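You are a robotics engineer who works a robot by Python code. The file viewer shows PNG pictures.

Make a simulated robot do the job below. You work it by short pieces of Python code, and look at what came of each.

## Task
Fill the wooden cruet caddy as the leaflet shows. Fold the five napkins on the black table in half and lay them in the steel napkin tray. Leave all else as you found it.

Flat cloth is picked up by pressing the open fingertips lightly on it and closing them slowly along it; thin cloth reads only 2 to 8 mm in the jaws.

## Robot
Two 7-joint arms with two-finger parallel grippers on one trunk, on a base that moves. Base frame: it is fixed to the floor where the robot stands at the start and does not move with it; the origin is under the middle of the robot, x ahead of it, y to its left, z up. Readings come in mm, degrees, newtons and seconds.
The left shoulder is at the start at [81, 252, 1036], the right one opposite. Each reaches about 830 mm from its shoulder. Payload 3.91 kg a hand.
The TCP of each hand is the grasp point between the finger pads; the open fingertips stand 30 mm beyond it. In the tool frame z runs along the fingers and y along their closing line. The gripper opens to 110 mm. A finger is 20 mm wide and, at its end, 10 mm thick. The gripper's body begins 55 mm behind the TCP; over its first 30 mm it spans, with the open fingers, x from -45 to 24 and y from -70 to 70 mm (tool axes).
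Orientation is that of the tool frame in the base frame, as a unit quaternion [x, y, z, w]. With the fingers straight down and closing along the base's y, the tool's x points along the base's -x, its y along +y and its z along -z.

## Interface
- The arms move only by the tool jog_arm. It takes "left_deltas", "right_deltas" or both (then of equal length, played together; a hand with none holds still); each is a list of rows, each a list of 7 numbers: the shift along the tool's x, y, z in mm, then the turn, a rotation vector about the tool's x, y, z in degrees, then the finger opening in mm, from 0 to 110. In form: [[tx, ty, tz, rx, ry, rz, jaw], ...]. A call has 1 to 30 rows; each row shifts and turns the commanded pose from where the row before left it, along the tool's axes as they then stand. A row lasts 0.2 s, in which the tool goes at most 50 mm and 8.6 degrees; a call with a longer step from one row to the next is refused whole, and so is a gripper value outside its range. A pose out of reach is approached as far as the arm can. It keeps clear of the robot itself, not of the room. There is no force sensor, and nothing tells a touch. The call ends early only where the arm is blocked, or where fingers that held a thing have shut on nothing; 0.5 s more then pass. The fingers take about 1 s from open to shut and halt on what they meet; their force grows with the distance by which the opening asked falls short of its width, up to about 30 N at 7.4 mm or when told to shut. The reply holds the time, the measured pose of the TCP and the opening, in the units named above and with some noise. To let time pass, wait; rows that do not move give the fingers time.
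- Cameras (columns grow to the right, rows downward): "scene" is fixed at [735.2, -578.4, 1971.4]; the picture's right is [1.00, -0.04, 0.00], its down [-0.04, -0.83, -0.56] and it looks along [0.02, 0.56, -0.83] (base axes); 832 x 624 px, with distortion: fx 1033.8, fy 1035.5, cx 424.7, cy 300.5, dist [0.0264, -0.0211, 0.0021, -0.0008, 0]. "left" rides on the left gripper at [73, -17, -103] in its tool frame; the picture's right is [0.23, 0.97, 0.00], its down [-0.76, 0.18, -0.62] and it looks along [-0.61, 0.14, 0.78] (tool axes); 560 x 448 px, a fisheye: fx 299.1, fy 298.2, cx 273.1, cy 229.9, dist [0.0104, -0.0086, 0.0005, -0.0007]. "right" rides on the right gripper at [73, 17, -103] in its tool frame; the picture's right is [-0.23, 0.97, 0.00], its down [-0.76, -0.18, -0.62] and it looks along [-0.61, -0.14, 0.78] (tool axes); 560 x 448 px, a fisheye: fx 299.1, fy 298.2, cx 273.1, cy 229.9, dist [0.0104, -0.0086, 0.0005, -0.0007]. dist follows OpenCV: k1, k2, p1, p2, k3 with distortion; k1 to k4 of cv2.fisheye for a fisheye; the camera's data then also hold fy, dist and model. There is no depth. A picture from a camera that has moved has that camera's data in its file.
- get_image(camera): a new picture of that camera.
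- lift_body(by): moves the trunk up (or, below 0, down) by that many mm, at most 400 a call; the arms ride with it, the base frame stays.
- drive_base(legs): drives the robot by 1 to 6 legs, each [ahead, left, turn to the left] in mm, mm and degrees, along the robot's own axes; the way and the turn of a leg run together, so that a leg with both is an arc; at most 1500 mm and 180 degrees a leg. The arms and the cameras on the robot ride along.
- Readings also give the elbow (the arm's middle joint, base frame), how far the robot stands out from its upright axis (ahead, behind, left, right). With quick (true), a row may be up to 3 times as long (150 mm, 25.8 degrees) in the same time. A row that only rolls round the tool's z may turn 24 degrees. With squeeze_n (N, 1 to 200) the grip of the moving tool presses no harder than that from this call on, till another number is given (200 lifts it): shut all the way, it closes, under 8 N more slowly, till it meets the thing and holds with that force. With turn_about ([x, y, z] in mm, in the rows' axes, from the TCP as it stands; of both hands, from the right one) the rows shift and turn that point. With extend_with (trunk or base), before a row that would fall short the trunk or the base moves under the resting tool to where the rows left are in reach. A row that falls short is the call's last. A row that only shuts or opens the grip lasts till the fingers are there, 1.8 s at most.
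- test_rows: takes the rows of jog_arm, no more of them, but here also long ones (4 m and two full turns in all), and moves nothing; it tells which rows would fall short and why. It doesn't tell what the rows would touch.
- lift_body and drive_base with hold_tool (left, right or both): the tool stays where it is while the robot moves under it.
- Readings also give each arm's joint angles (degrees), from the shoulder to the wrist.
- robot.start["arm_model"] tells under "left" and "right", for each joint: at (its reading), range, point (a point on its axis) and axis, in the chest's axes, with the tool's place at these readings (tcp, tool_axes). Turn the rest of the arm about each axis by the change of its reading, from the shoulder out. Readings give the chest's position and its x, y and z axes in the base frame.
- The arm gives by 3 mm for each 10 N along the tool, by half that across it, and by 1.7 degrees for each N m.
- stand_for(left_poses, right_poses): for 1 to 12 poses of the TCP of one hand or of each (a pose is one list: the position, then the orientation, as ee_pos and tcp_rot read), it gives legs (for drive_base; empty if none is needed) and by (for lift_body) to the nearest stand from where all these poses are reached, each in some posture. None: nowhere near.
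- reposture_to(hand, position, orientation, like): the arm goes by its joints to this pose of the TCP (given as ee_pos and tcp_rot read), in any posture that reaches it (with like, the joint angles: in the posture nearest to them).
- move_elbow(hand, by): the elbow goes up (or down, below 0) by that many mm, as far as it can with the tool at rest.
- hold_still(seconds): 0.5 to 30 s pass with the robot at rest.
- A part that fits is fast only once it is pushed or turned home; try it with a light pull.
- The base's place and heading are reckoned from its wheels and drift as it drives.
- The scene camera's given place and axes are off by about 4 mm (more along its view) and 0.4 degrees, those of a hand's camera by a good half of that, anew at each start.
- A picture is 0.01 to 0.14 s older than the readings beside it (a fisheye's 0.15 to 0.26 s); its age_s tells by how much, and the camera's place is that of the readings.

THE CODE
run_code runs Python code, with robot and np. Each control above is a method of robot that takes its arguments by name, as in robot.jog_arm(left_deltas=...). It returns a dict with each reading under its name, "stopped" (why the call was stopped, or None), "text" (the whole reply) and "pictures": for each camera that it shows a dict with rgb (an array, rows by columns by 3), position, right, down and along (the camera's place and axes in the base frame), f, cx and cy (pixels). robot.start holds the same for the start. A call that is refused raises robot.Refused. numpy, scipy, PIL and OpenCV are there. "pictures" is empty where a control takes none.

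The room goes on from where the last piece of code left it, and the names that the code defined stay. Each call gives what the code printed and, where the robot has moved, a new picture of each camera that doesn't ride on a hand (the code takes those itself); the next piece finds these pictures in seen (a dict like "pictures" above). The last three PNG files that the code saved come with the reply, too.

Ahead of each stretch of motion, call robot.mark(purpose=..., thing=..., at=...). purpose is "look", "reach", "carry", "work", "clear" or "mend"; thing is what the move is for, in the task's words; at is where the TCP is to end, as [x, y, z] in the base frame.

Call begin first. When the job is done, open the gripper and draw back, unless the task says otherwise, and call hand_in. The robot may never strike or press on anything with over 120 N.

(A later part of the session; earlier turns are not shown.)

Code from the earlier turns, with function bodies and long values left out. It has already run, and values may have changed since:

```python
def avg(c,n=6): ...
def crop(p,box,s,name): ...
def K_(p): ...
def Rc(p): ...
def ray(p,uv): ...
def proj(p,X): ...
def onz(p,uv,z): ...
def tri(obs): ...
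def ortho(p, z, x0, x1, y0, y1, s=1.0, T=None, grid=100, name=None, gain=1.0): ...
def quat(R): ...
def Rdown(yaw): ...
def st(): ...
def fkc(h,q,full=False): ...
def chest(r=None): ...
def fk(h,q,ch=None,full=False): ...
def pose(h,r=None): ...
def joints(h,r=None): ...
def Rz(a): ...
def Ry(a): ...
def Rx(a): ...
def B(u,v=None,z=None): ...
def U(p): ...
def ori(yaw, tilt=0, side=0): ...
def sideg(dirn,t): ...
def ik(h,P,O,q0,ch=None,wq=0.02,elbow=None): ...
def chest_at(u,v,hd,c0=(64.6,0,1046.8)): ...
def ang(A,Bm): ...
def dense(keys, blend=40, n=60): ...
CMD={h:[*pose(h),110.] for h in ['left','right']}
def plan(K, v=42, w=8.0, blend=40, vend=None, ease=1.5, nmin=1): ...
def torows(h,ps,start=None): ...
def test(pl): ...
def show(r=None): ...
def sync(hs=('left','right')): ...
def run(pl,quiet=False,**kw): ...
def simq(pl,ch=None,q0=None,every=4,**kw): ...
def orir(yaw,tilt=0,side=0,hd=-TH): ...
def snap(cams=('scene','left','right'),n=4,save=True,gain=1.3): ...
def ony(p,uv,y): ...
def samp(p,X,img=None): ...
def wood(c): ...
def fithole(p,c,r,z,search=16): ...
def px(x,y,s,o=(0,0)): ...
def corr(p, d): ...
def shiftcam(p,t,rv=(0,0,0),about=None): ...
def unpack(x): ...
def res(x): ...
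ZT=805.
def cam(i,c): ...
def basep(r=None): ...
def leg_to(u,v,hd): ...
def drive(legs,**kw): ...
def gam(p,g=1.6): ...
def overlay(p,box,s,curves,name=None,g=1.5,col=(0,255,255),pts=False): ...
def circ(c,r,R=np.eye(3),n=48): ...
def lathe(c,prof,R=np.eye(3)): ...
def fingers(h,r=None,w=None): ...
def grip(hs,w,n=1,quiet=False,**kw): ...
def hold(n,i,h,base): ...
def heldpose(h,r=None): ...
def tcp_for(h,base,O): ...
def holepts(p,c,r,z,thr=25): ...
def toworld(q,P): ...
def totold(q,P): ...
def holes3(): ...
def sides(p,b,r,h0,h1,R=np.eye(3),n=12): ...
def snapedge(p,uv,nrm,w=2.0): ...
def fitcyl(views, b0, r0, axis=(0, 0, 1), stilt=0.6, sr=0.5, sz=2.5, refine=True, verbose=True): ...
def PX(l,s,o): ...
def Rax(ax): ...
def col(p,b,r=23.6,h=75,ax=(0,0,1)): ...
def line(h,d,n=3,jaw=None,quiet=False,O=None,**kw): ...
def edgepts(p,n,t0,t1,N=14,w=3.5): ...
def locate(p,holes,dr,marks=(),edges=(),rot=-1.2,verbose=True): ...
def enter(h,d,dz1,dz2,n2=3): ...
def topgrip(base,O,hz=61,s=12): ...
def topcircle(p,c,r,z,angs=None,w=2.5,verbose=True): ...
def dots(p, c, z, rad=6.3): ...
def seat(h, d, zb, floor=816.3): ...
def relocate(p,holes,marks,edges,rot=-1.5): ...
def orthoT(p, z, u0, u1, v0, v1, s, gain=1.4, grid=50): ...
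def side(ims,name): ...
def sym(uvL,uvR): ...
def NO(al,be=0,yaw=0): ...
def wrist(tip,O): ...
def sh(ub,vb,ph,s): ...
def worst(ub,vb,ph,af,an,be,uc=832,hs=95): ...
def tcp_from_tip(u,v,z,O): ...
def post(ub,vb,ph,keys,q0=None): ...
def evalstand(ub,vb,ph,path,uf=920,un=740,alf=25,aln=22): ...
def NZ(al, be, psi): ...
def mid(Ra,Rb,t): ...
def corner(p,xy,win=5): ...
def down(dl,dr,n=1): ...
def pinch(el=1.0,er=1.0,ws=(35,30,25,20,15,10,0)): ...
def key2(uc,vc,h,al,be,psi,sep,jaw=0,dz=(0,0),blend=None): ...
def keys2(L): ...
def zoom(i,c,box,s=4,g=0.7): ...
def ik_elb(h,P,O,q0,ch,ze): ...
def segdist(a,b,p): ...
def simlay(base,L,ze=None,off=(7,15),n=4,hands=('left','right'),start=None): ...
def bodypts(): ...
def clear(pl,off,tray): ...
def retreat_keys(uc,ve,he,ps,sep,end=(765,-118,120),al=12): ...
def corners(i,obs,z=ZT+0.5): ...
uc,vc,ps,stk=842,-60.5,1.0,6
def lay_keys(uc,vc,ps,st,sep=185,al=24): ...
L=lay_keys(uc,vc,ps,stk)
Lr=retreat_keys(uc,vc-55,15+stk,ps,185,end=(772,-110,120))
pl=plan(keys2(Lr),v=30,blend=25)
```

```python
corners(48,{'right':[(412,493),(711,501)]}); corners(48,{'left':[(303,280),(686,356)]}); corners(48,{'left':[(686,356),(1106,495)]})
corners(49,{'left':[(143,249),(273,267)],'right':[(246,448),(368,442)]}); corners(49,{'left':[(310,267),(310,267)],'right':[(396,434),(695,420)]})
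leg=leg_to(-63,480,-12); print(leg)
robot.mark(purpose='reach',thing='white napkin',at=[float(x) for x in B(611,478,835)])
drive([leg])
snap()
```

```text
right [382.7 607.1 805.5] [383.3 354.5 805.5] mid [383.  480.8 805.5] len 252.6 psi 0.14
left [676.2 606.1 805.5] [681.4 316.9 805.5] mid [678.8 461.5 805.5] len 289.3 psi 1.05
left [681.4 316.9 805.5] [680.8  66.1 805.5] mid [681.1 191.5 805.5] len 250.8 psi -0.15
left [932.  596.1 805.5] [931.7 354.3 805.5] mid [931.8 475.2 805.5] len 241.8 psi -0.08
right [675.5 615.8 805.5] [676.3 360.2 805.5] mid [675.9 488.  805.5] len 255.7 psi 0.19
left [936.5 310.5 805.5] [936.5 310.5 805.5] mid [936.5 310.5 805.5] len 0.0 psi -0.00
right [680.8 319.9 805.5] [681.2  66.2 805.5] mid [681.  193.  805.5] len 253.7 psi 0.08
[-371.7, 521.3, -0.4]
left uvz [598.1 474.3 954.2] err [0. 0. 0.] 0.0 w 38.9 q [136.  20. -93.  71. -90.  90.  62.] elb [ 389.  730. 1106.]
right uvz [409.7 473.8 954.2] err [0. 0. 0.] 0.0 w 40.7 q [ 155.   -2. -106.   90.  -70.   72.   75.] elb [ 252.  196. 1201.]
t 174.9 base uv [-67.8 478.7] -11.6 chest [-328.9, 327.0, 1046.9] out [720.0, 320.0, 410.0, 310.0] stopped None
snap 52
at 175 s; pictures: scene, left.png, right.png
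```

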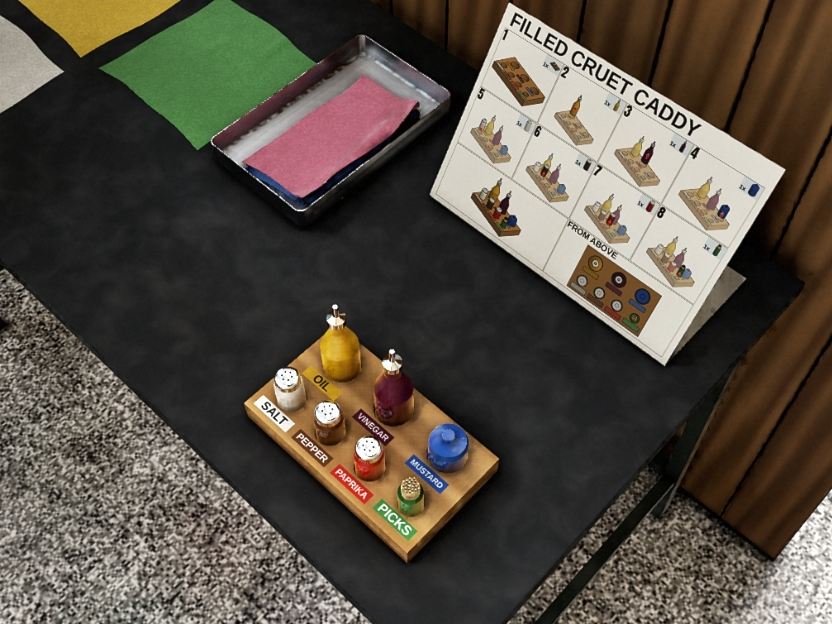

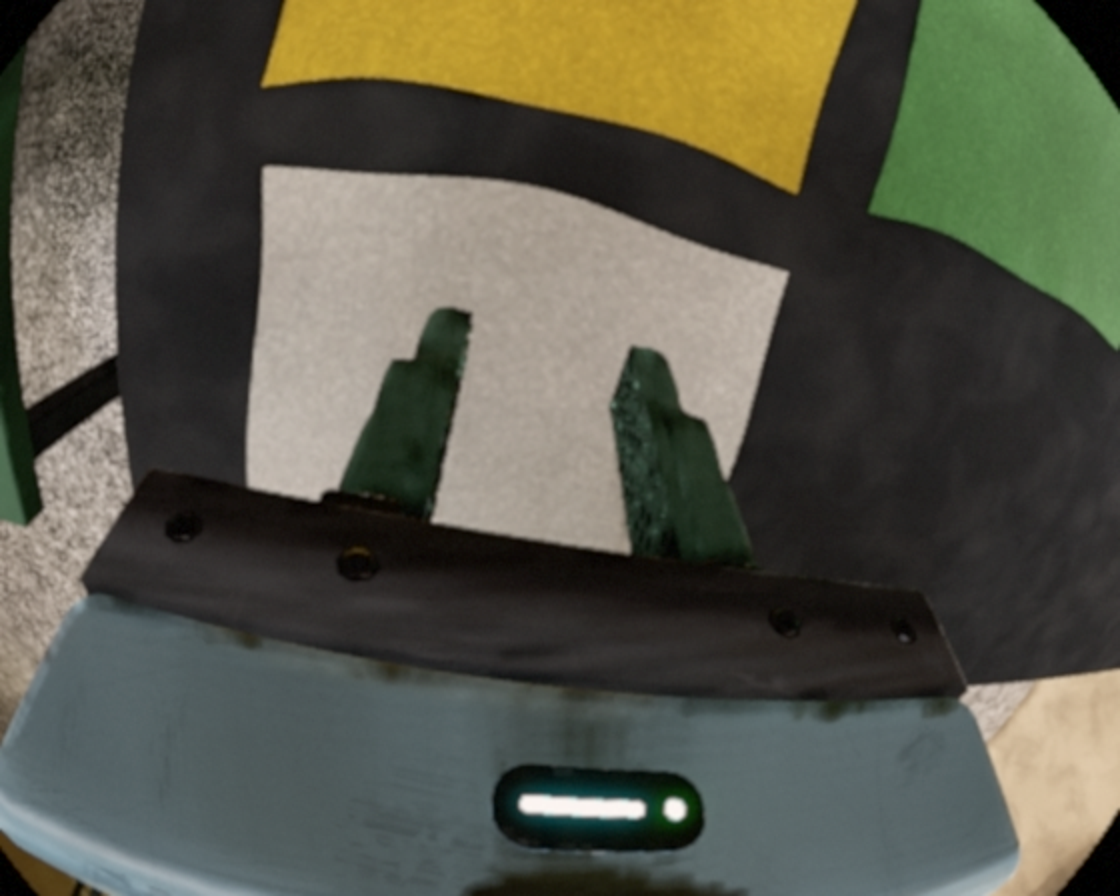

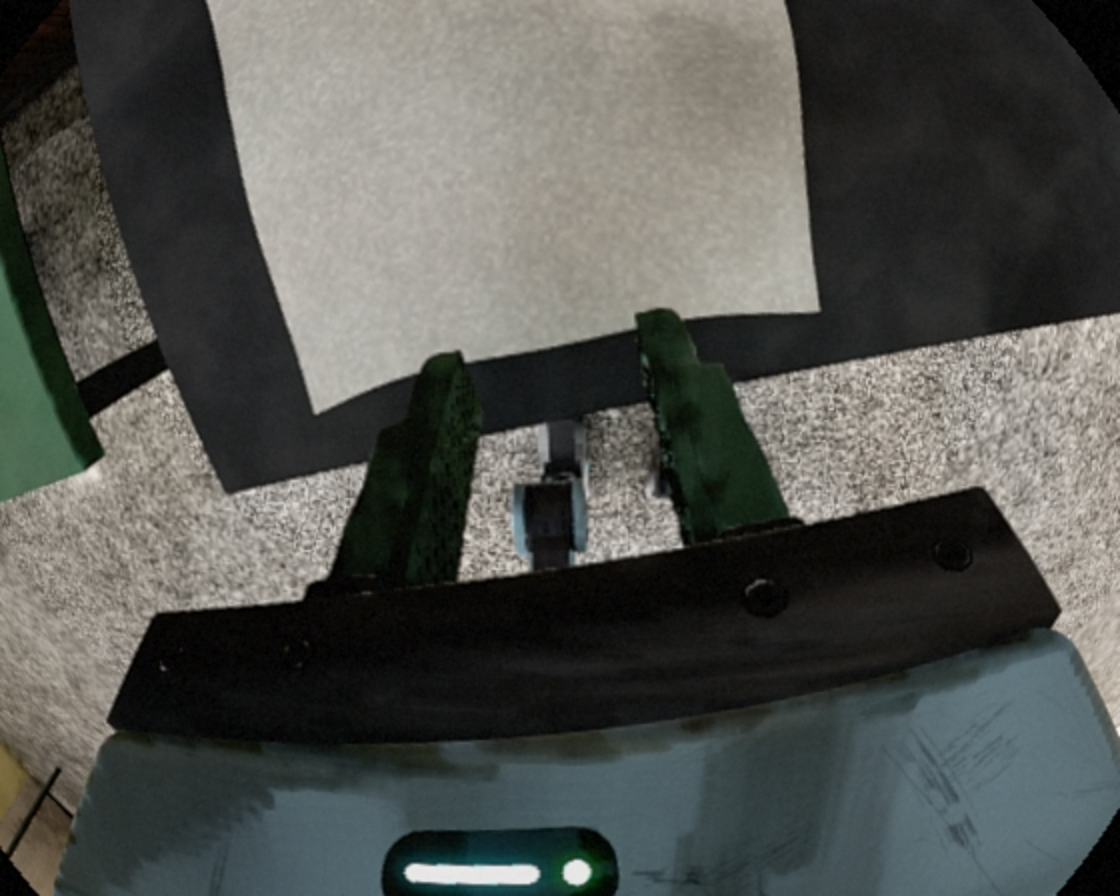

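```python
c=corners(52,{'left':[(263,165),(790,272)],'right':[(315,415),(820,311)]})
def descend(c,name,al=12,dz=(-1.5,-0.7),dv=(3.8,-0.8),du=(-31.5,37.2)):
    fm=(c['left'][0]+c['left'][1])/2; nm=(c['right'][0]+c['right'][1])/2
    ps=np.mean([np.degrees(np.arctan2(-(a[0]-b[0]),a[1]-b[1])) for a,b in c.values()])
    O=NZ(al,0,ps)
    tl=(fm[0]+du[0],fm[1]+dv[0]+du[0]*np.radians(ps)); tr=(nm[0]+du[1],nm[1]+dv[1]+du[1]*np.radians(ps))
    PL=tcp_from_tip(*tl,ZT+dz[0],O); PR=tcp_from_tip(*tr,ZT+dz[1],O)
    print('tips',np.round(tl,1),np.round(tr,1),'psi %.2f'%ps)
    K={'left':[(PL+[0,0,22],O,40,10),(PL,O,40)],'right':[(PR+[0,0,22],O,40,10),(PR,O,40)]}
    pl=plan(K,v=24,blend=10)
    return pl,PL,np.array(tl),np.array(tr),ps
pl,PL,tl,tr,psn=descend(c,'white')
robot.mark(purpose='reach',thing='white napkin',at=[float(x) for x in PL])
run(pl); snap()
```

```text
left [637.3 605.9 805.5] [639.4 356.4 805.5] mid [638.3 481.1 805.5] len 249.5 psi 0.48
right [381.6 609.1 805.5] [383.1 360.3 805.5] mid [382.4 484.7 805.5] len 248.8 psi 0.36
tips [606.8 484.7] [419.6 484.2] psi 0.42
left uvz [599.9 484.5 834.9] err [-0.7 -0.2  2.1] 0.35 w 38.9 q [126.  23. -97.  75. -98.  80.  65.] elb [ 395.  744. 1045.]
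right uvz [412.8 485.4 836. ] err [-0.5  1.3  2.4] 0.6 w 38.2 q [ 145.   -6. -114.   91.  -81.   62.   82.] elb [ 279.  216. 1143.]
t 176.9 base uv [-67.9 478.9] -11.6 chest [-329.7, 326.4, 1047.1] out [720.0, 320.0, 420.0, 310.0] stopped None
snap 53
at 177 s; pictures: scene, left.png, right.png
```

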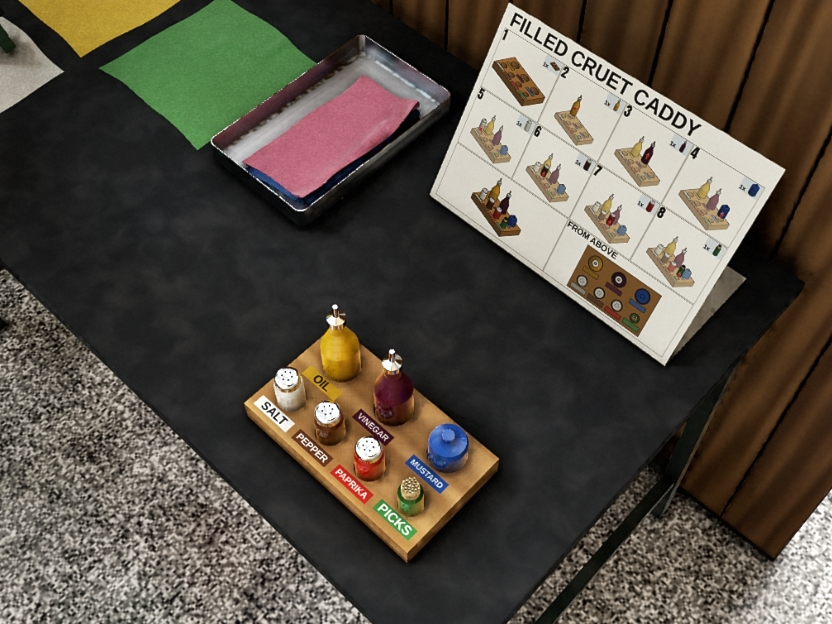

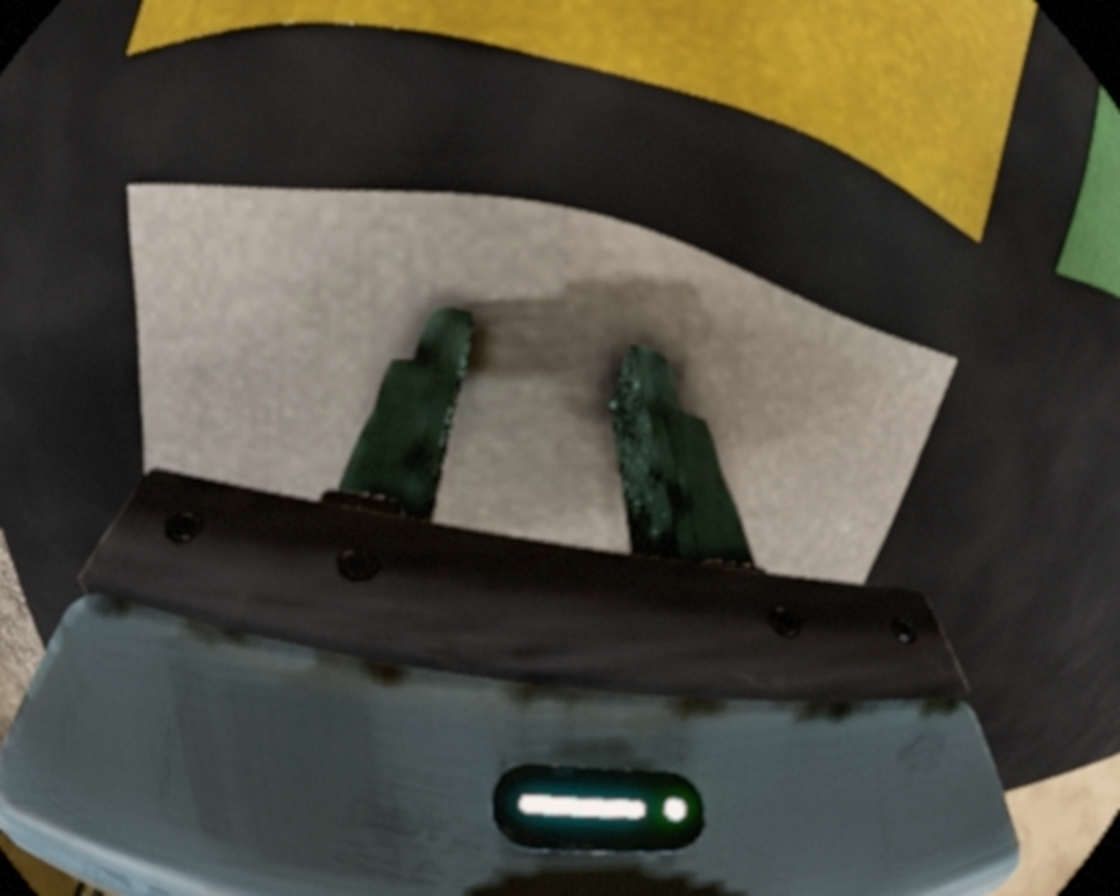

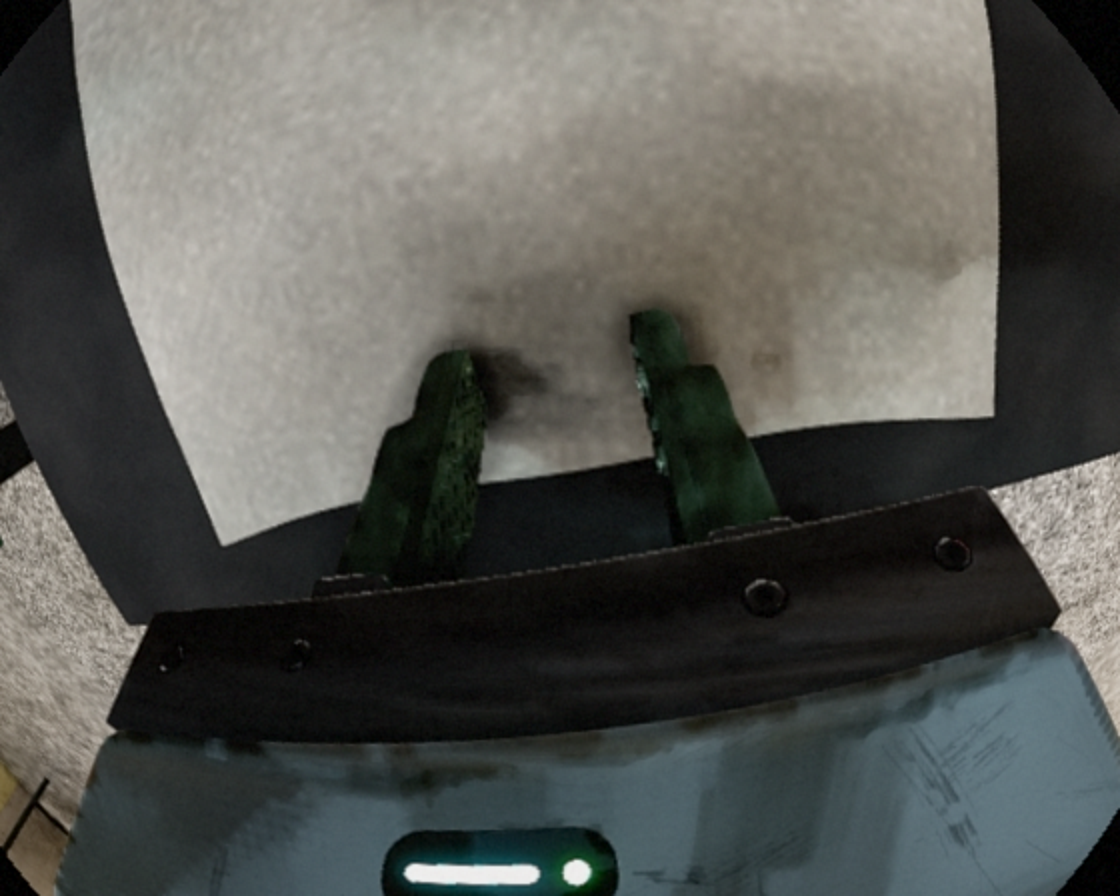

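```python
robot.mark(purpose='work',thing='white napkin',at=[float(x) for x in CMD['left'][0]])
pinch(0,0,ws=(34,29,24,19,14,9,0))
snap(save=False)
side([orthoT(cam(i,c_),ZT,340,680,320,650,1.4) for i,c_ in ((53,'left'),(54,'left'),(53,'right'),(54,'right'))],'o.png')
side([zoom(54,'left',(40,40,520,330),2,0.9),zoom(54,'right',(40,0,520,290),2,0.9)],'z.png')
```

```text
left uvz [600.3 485.1 834.9] err [-0.3  0.5  2.1] 0.28 w 1.8 q [126.  23. -97.  74. -97.  80.  64.] elb [ 396.  743. 1045.]
right uvz [413.  483.9 835.9] err [-0.3 -0.2  2.3] 0.36 w 1.8 q [ 146.   -7. -115.   91.  -79.   61.   82.] elb [ 278.  217. 1147.]
t 180.1 base uv [-67.9 478.9] -11.6 chest [-329.7, 326.2, 1047.2] out [720.0, 320.0, 420.0, 310.0] stopped None
snap 54
at 180 s; pictures: scene, o.png, z.png
```

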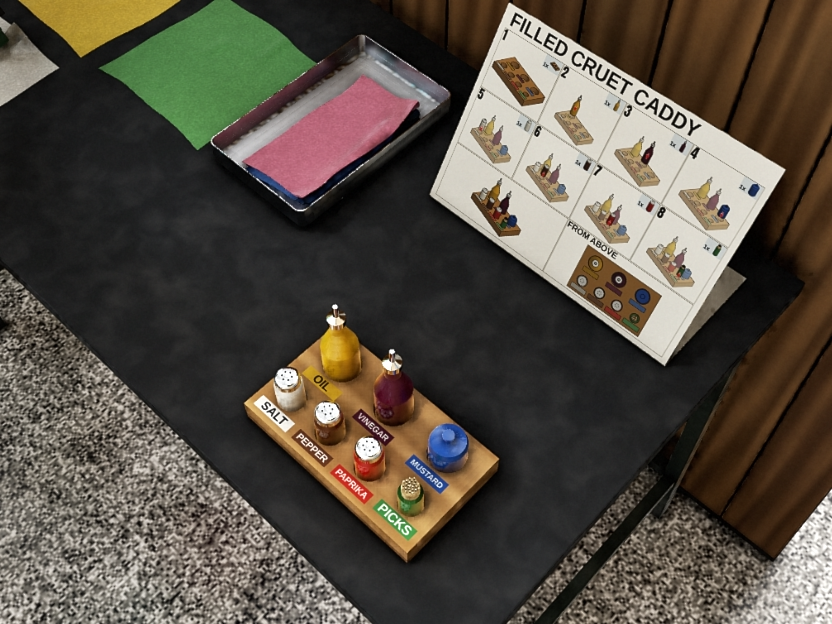

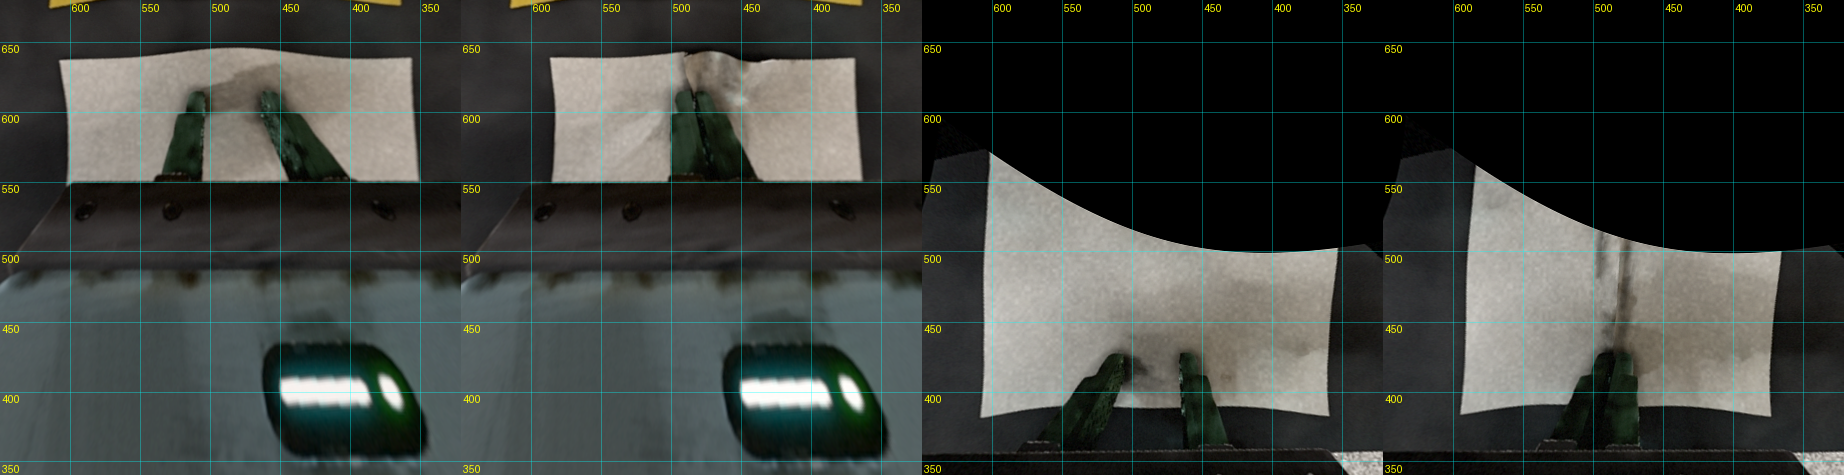

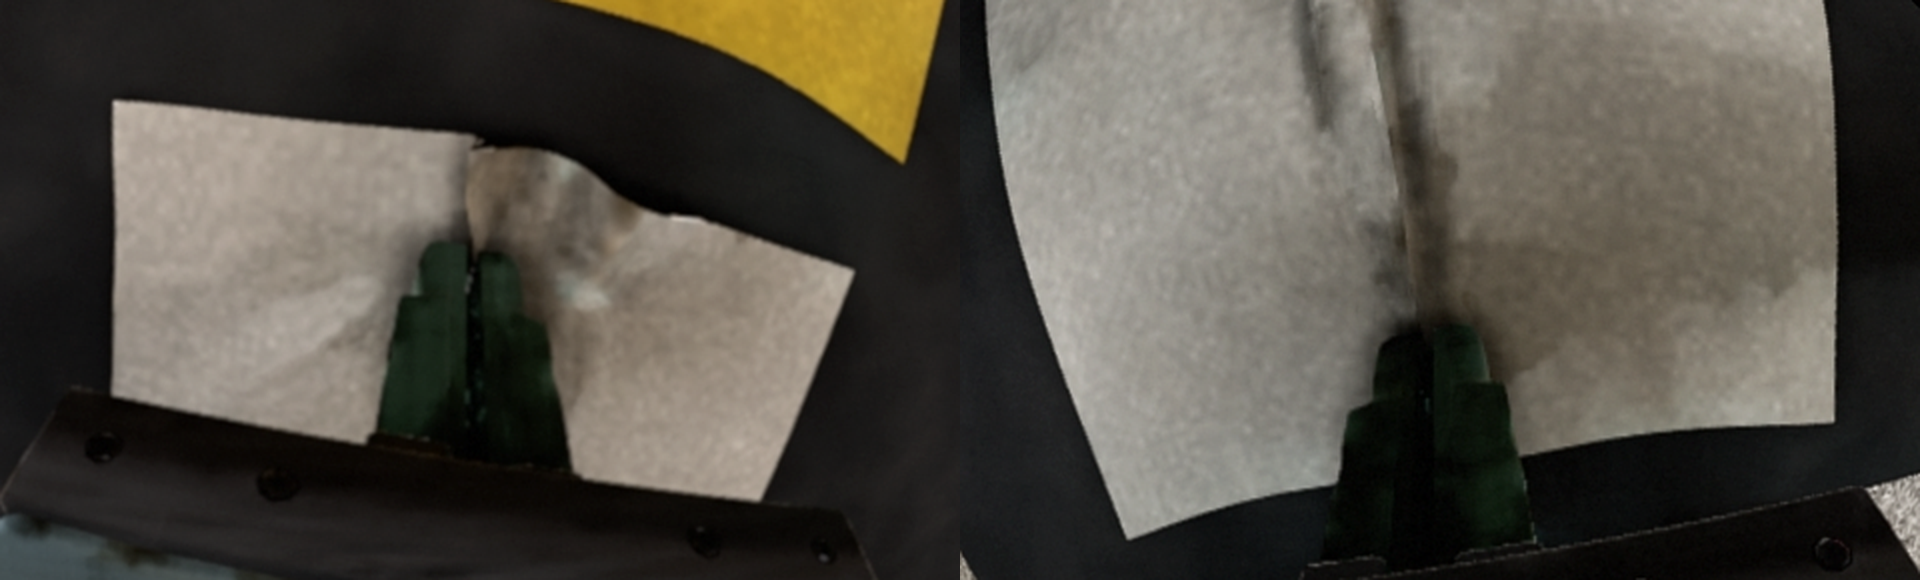

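```python
m=(tl+tr)/2
K=keys2([key2(m[0],m[1],122,14,0,psn*0.5-0.0,186.5),key2(578,615,175,23,30,0.8,186)])
pl=plan(K,v=28,blend=50)
if test(pl):
    robot.mark(purpose='work',thing='white napkin',at=[float(x) for x in K['left'][-1][0]])
    run(pl)
    snap()
```

```text
11 rows: every row is in reach
left uvz [ 658.9  602.6 1004.7] err [-0.6  0.3  0.8] 0.18 w 1.8 q [ 144.   22. -106.   66. -106.   99.   44.] elb [ 379.  742. 1140.]
right uvz [ 473.3  600.1 1004.5] err [-0.2  0.3  0.6] 0.24 w 1.8 q [149.  -9. -99.  76. -77.  50.  81.] elb [ 268.  233. 1170.]
t 182.7 base uv [-67.9 478.9] -11.6 chest [-329.1, 326.6, 1046.6] out [740.0, 320.0, 420.0, 320.0] stopped None
snap 55
at 183 s; pictures: scene, left.png, right.png
```

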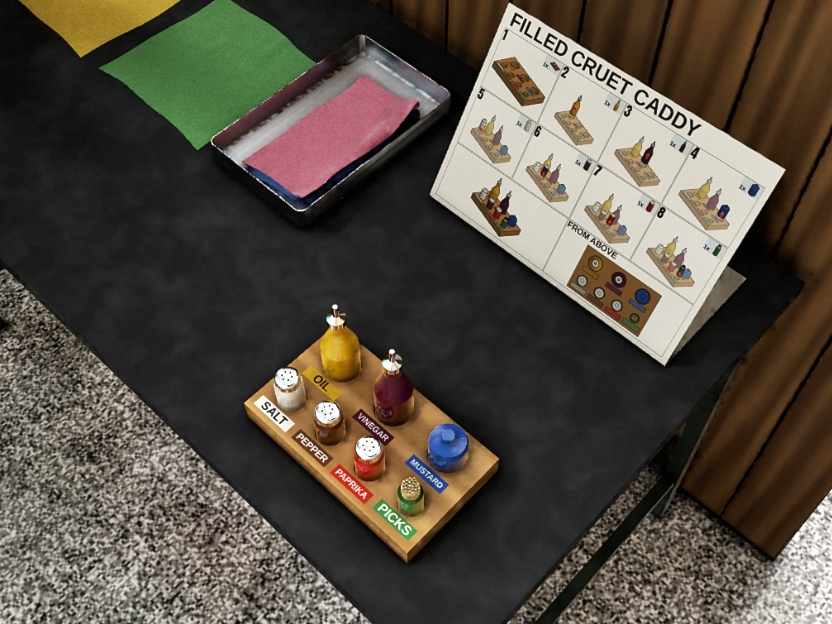

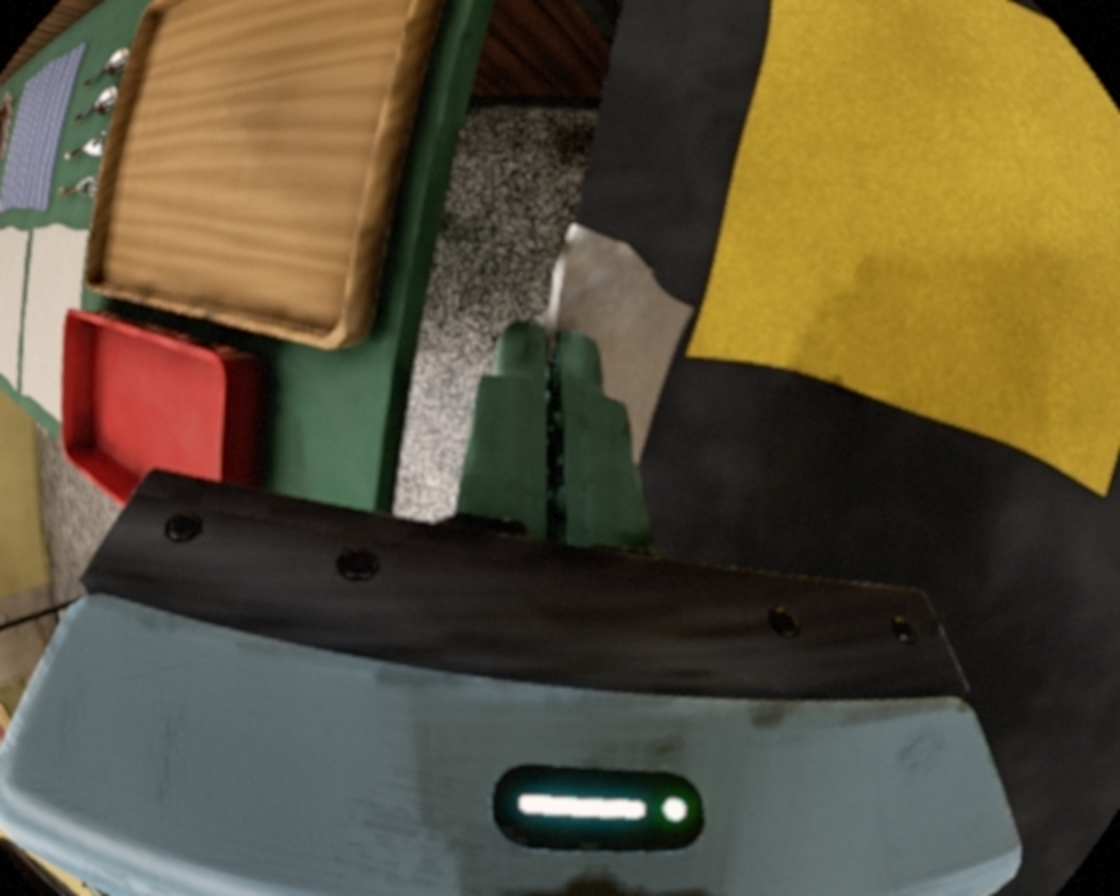

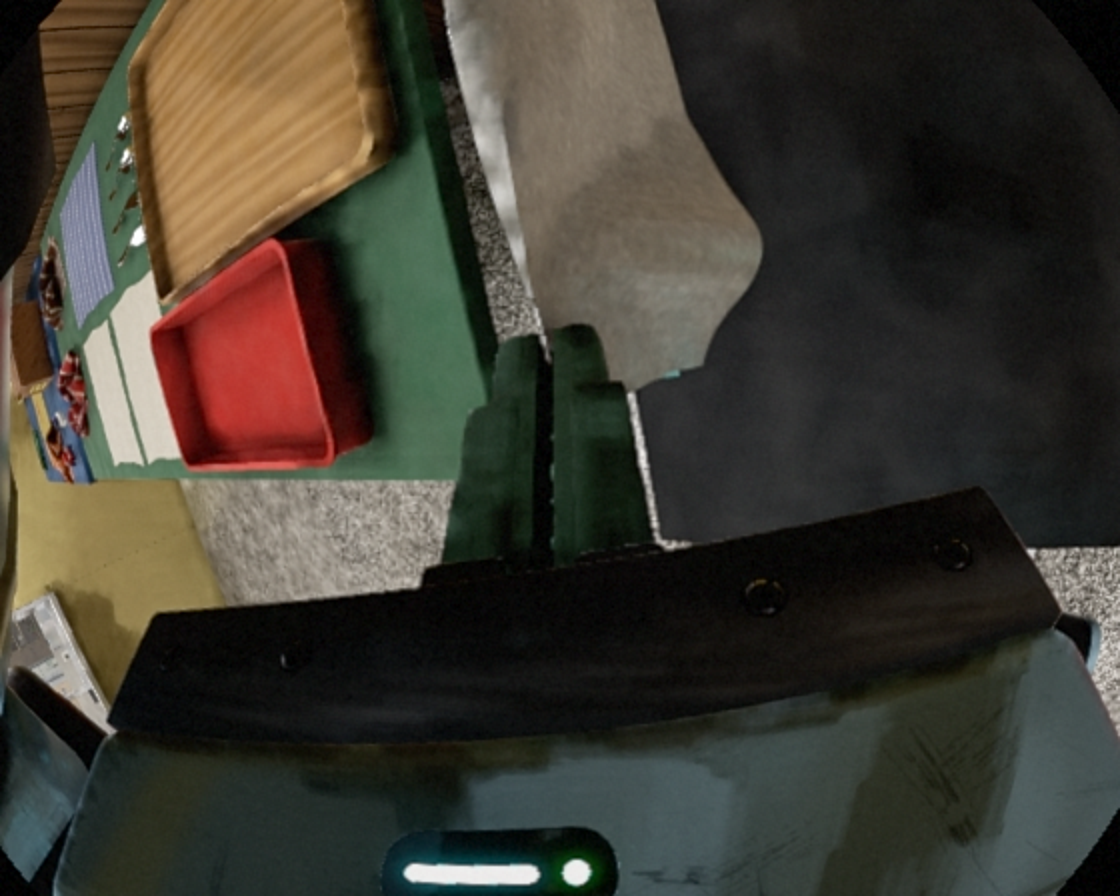

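```python
leg=leg_to(190,-106,-11.6); print(leg)
robot.mark(purpose='carry',thing='white napkin',at=[float(x) for x in key2(842,-115,26,24,22,1,185)['left'][0]])
drive([leg])
snap()
side([orthoT(cam(-1,'left'),842,640,1040,-230,110,1.8),orthoT(cam(-1,'right'),842,640,1040,-230,110,1.8)],'o.png')
```

```text
[370.2, -521.1, -0.0]
left uvz [ 921.3   11.3 1004.4] err [0. 0. 0.] 0.0 w 1.8 q [ 144.   22. -105.   66. -106.   99.   44.] elb [ 641.  149. 1139.]
right uvz [ 735.4    7.8 1004.3] err [0. 0. 0.] 0.0 w 1.8 q [149.  -9. -99.  76. -77.  50.  81.] elb [ 532. -361. 1171.]
t 188.7 base uv [ 195.1 -117.1] -11.2 chest [276.5, 90.4, 1046.6] out [740.0, 320.0, 420.0, 310.0] stopped None
snap 56
at 189 s; pictures: scene, left.png, right.png, o.png
```

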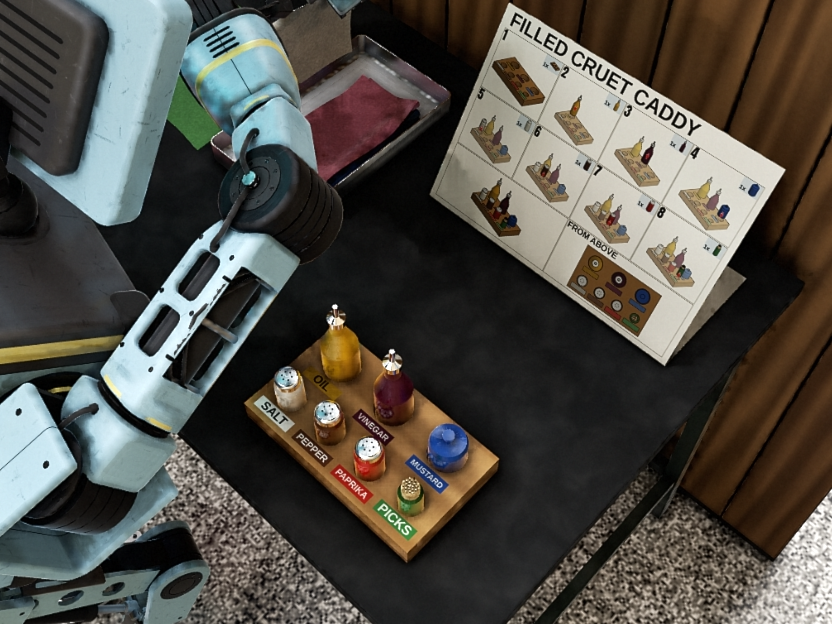

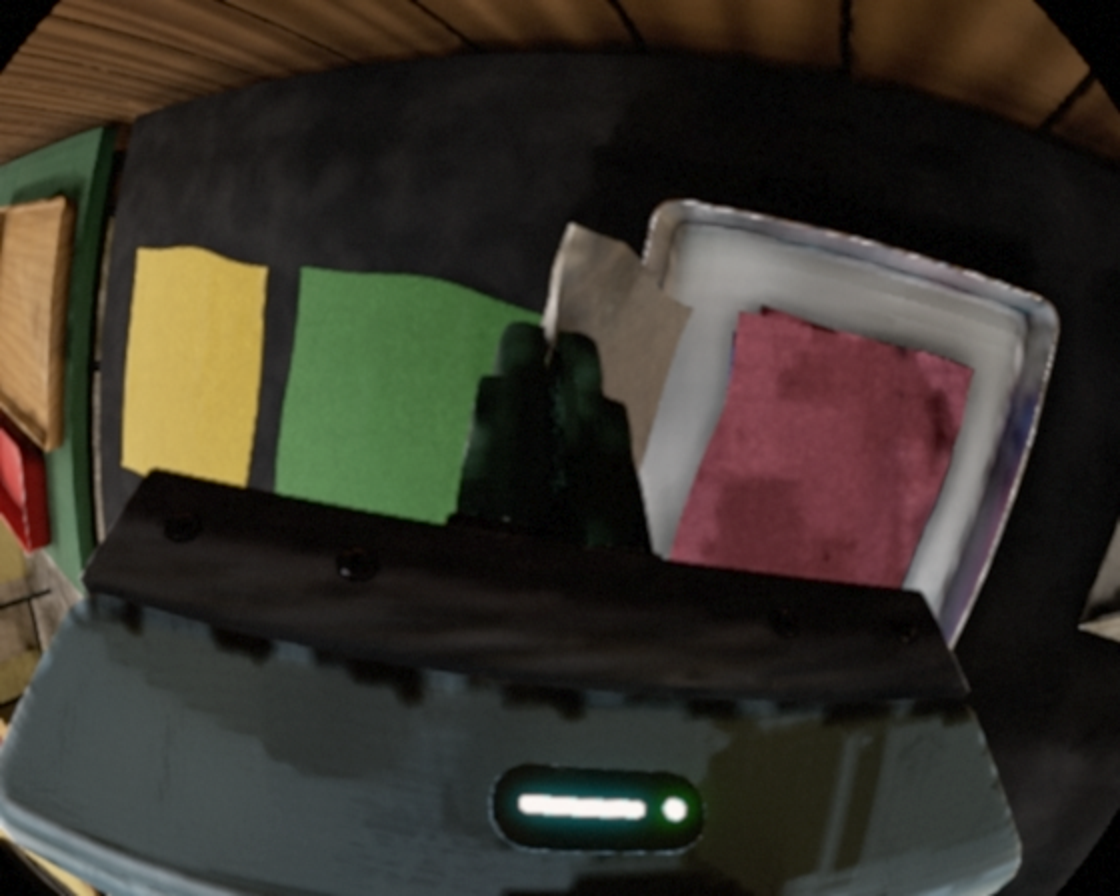

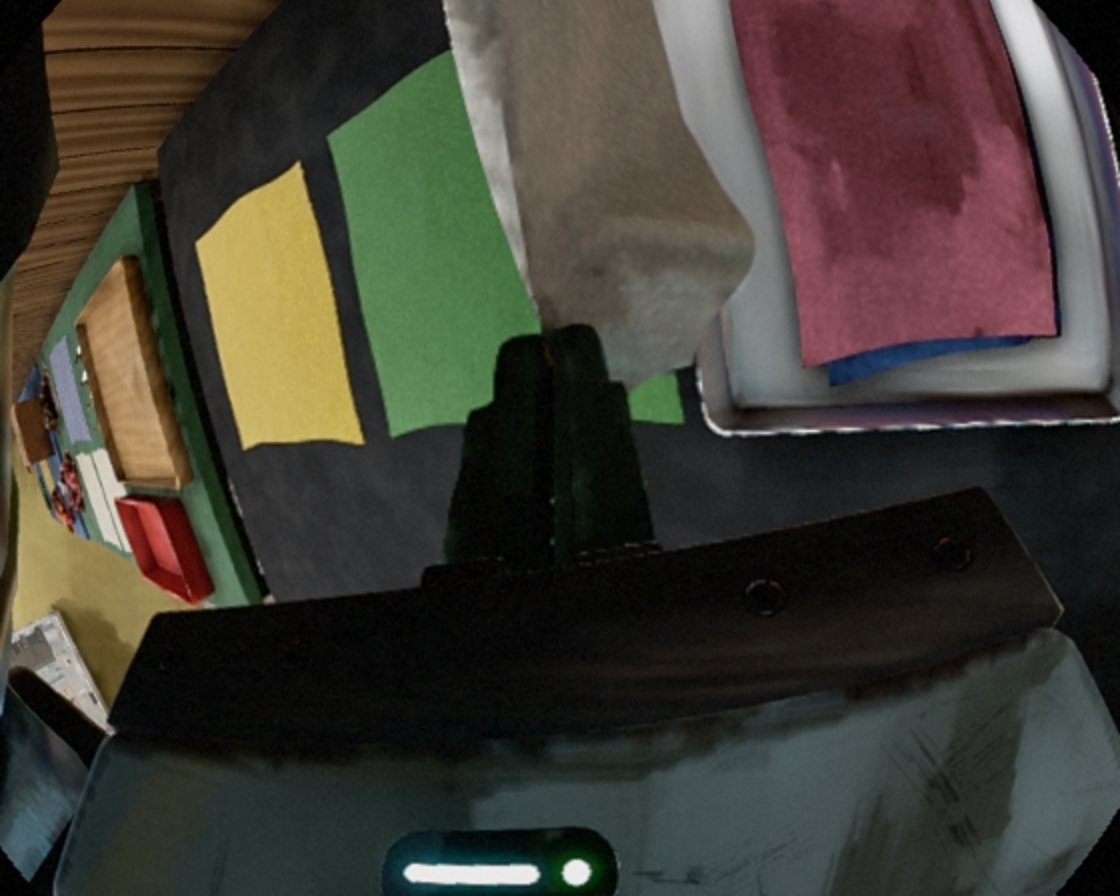

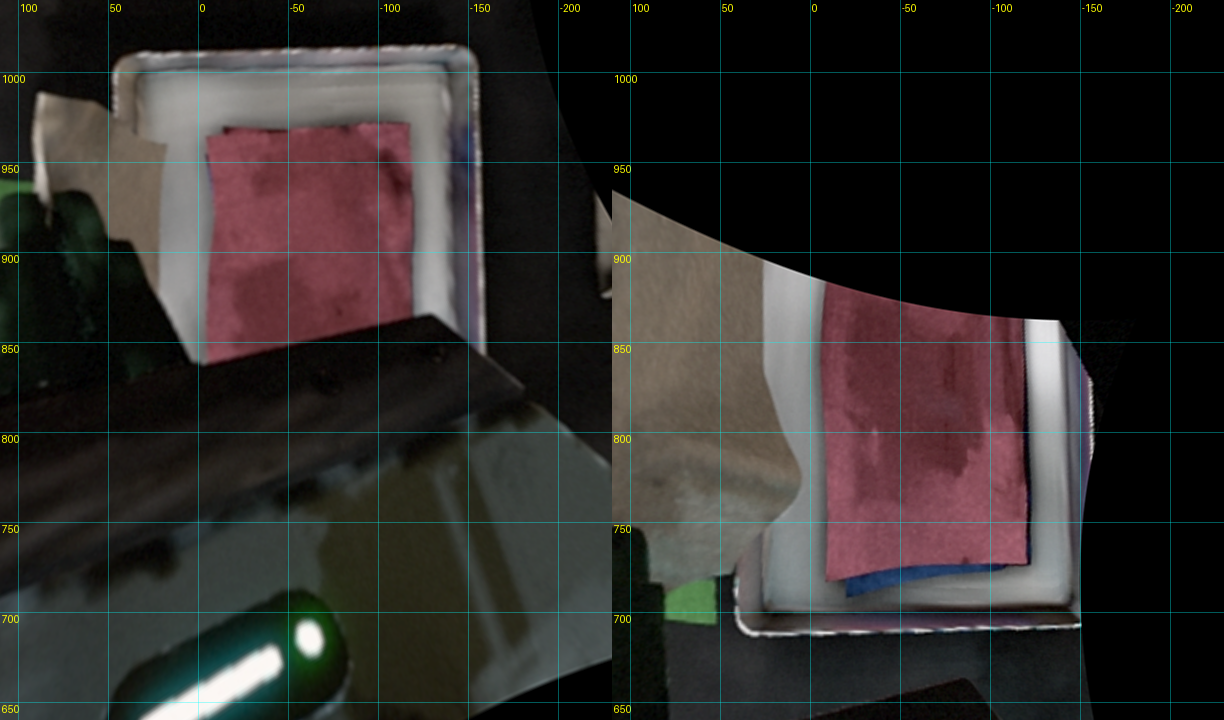

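```python
def lay_keys(uc,vc,ps,st,sep=185,al=24):
    return [key2(uc,vc+93,119+st*0.3,al,31,ps,sep,blend=14),key2(uc,vc+45,103+st*0.6,al,31,ps,sep,blend=25),key2(uc,vc+12,78+st,al,29,ps,sep,blend=25),key2(uc,vc-15,57+st,al,27,ps,sep,blend=25),
            key2(uc,vc-40,35+st,al,24,ps,sep,blend=15),key2(uc,vc-55,15+st,al,22,ps,sep)]
uc,vc,ps,stk=844,-56.5,1.2,11
L=lay_keys(uc,vc,ps,stk)
pl=plan(keys2(L),v=20,blend=25)
for P,R,j in pl['left']: print(np.round(U(P+R[:,2]*30)-[0,0,ZT]),end=' ')
print()
ok=test(pl); clear(pl,(13,29),(690,1013,-157,45))
if ok:
    robot.mark(purpose='carry',thing='white napkin',at=[float(x) for x in L[-1]['left'][0]])
    run(pl); snap()
    side([orthoT(cam(-1,'left'),818,660,1020,-190,60,2.2,gain=1.6),orthoT(cam(-1,'right'),818,660,1020,-190,60,2.2,gain=1.6)],'o.png')
```

```text
[933.  27. 169.] [934.  31. 152.] [936.  36. 133.] [936.  25. 119.] [936.   6. 114.] [936. -13. 107.] [936. -30.  97.] [936. -47.  85.] [936. -63.  73.] [936. -79.  60.] [936. -94.  46.] [ 936. -106.   31.] [ 936. -110.   26.] 
13 rows: every row is in reach
left leaflet 25 rim 22 lowest body 857
right leaflet 136 rim 18 lowest body 857
left uvz [ 924.6 -120.7  856.4] err [ 0.1 -0.6 -0. ] 0.23 w 1.8 q [ 128.    5. -104.   51. -110.   87.   55.] elb [ 653.   48. 1053.]
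right uvz [ 740.4 -125.2  856.4] err [ 0.9 -1.2 -0. ] 0.27 w 1.8 q [ 136.    8. -107.   95. -100.   48.   86.] elb [ 545. -466. 1097.]
t 193.2 base uv [ 195.1 -117.3] -11.2 chest [277.0, 90.3, 1046.4] out [770.0, 320.0, 330.0, 330.0] stopped None
snap 57
at 193 s; pictures: scene, left.png, right.png, o.png
```

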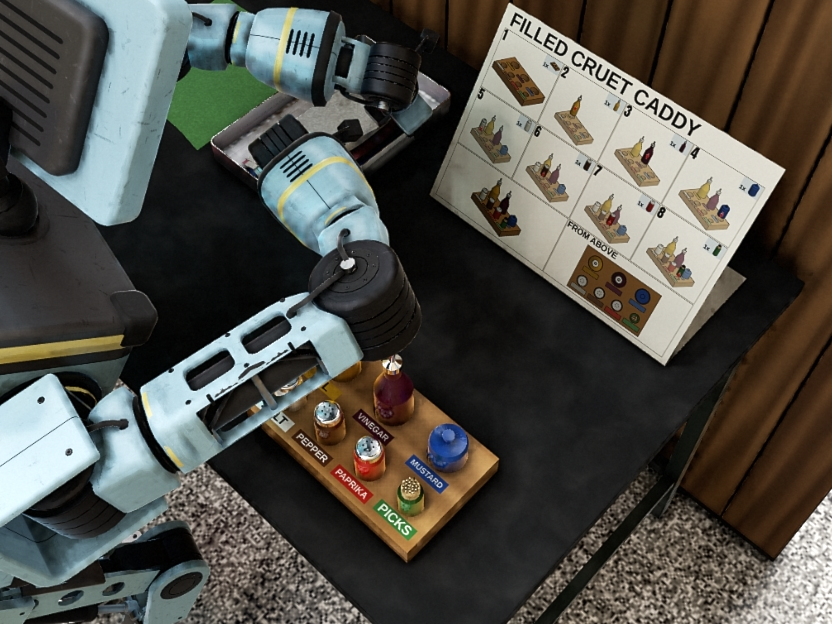

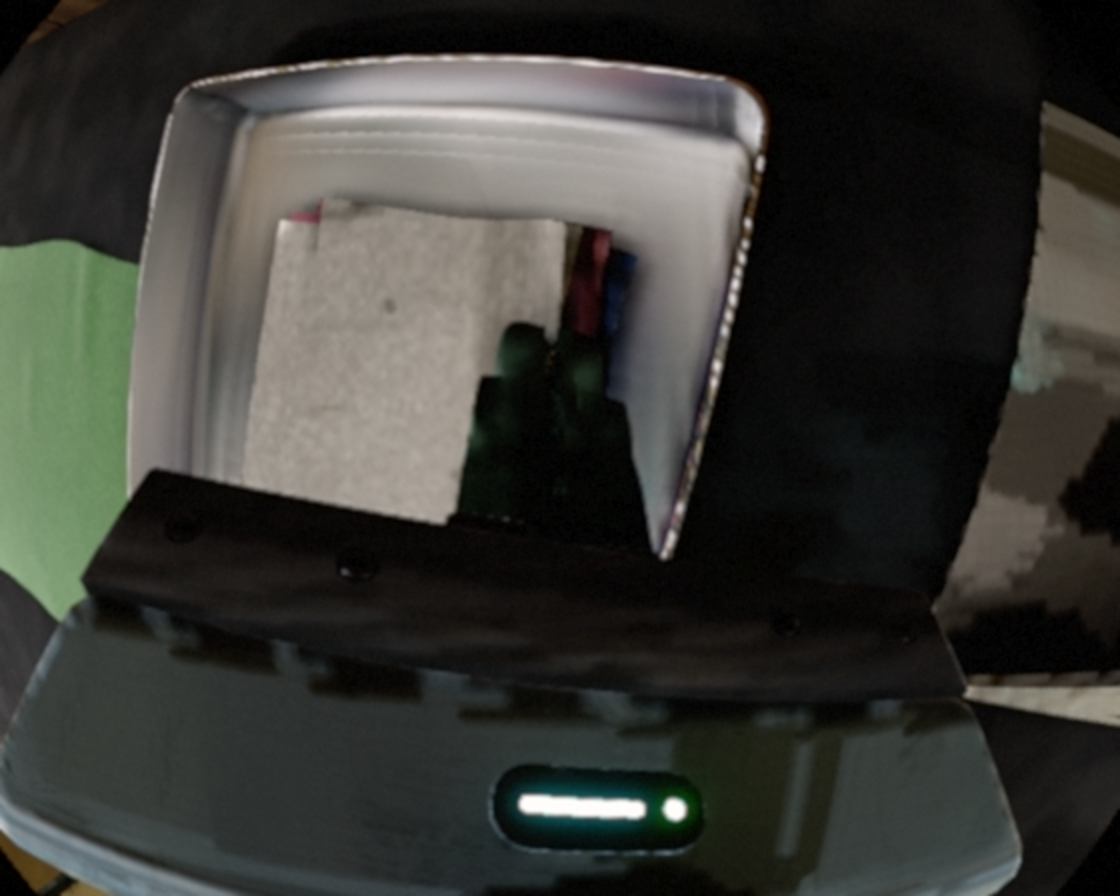

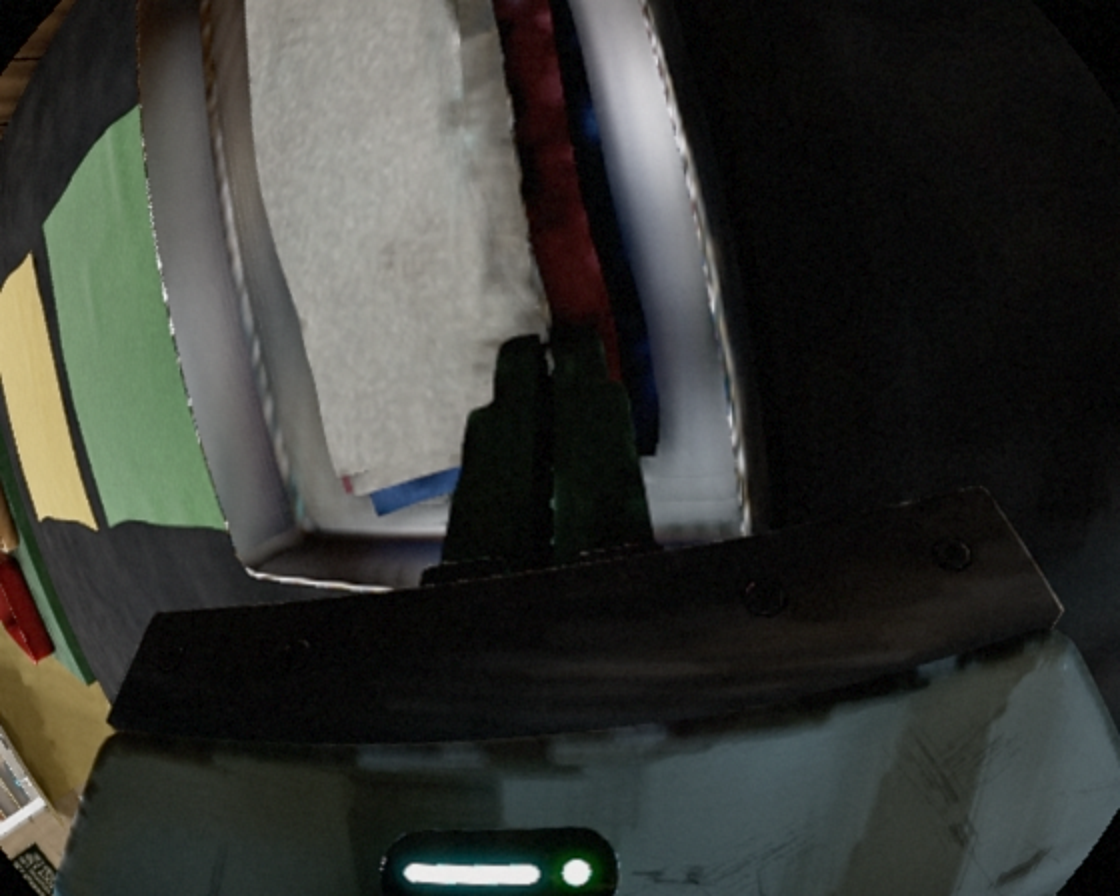

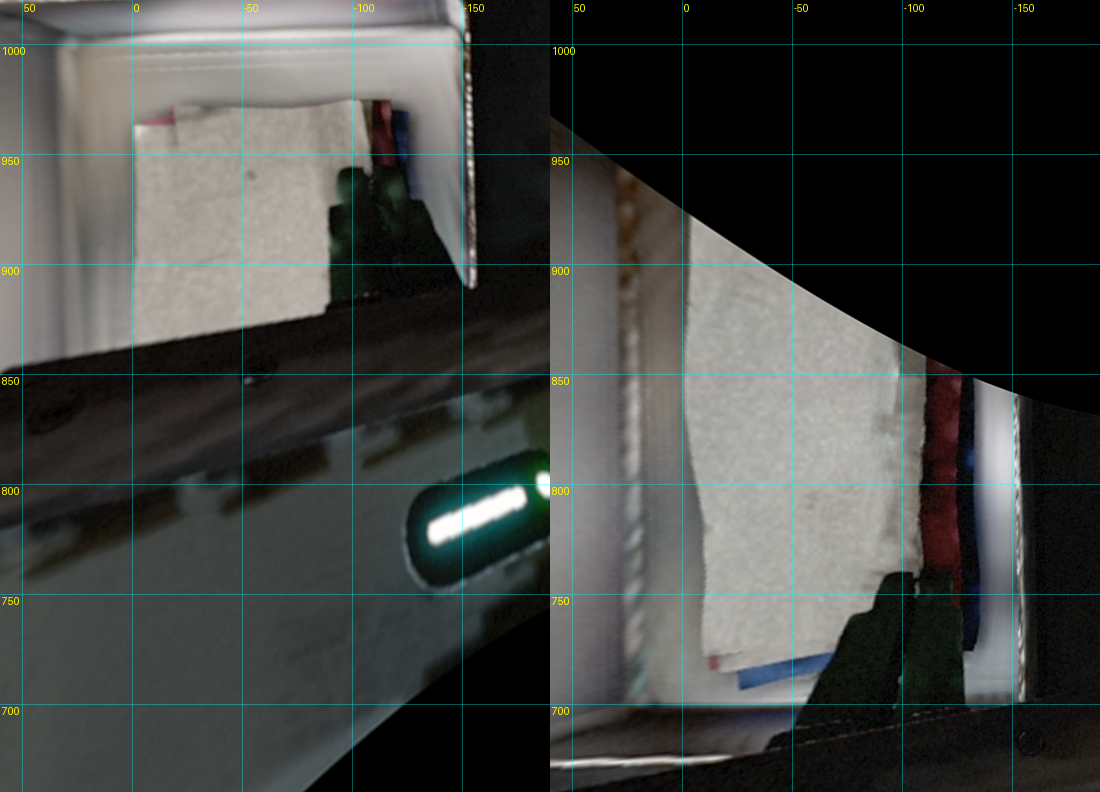

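```python
Lr=retreat_keys(uc,vc-55,15+stk,ps,185,end=(810,-115,120))
Lr[1]=key2(uc-22,vc-54,15+stk+70,18,9,ps*0.5,185,jaw=32,blend=30)
robot.mark(purpose='clear',thing='white napkin',at=[float(x) for x in Lr[-1]['left'][0]])
grip(['left','right'],17,quiet=True)
pl=plan(keys2(Lr),v=30,blend=25)
clear(pl,(13,29),(690,1013,-157,45))
run(pl); snap()
side([orthoT(cam(-1,'left'),818,660,1020,-190,60,2.2,gain=1.4),orthoT(cam(-1,'right'),818,660,1020,-190,60,2.2,gain=1.4)],'o.png')
```

```text
left leaflet 28 rim 15 lowest body 866
right leaflet 141 rim 12 lowest body 866
left uvz [ 897.5 -115.4  954. ] err [-0.2 -0.4 -0.3] 0.21 w 38.9 q [134.  16. -89.  58. -93.  91.  53.] elb [ 654.  113. 1092.]
right uvz [ 710.  -115.7  954.7] err [ 0.2 -0.7  0.4] 0.39 w 41.0 q [ 148.   -3. -101.   81.  -75.   78.   70.] elb [ 535. -393. 1167.]
t 195.6 base uv [ 195.1 -117.3] -11.2 chest [277.5, 90.2, 1045.0] out [760.0, 320.0, 380.0, 310.0] stopped None
snap 58
at 196 s; pictures: scene, left.png, right.png, o.png
```

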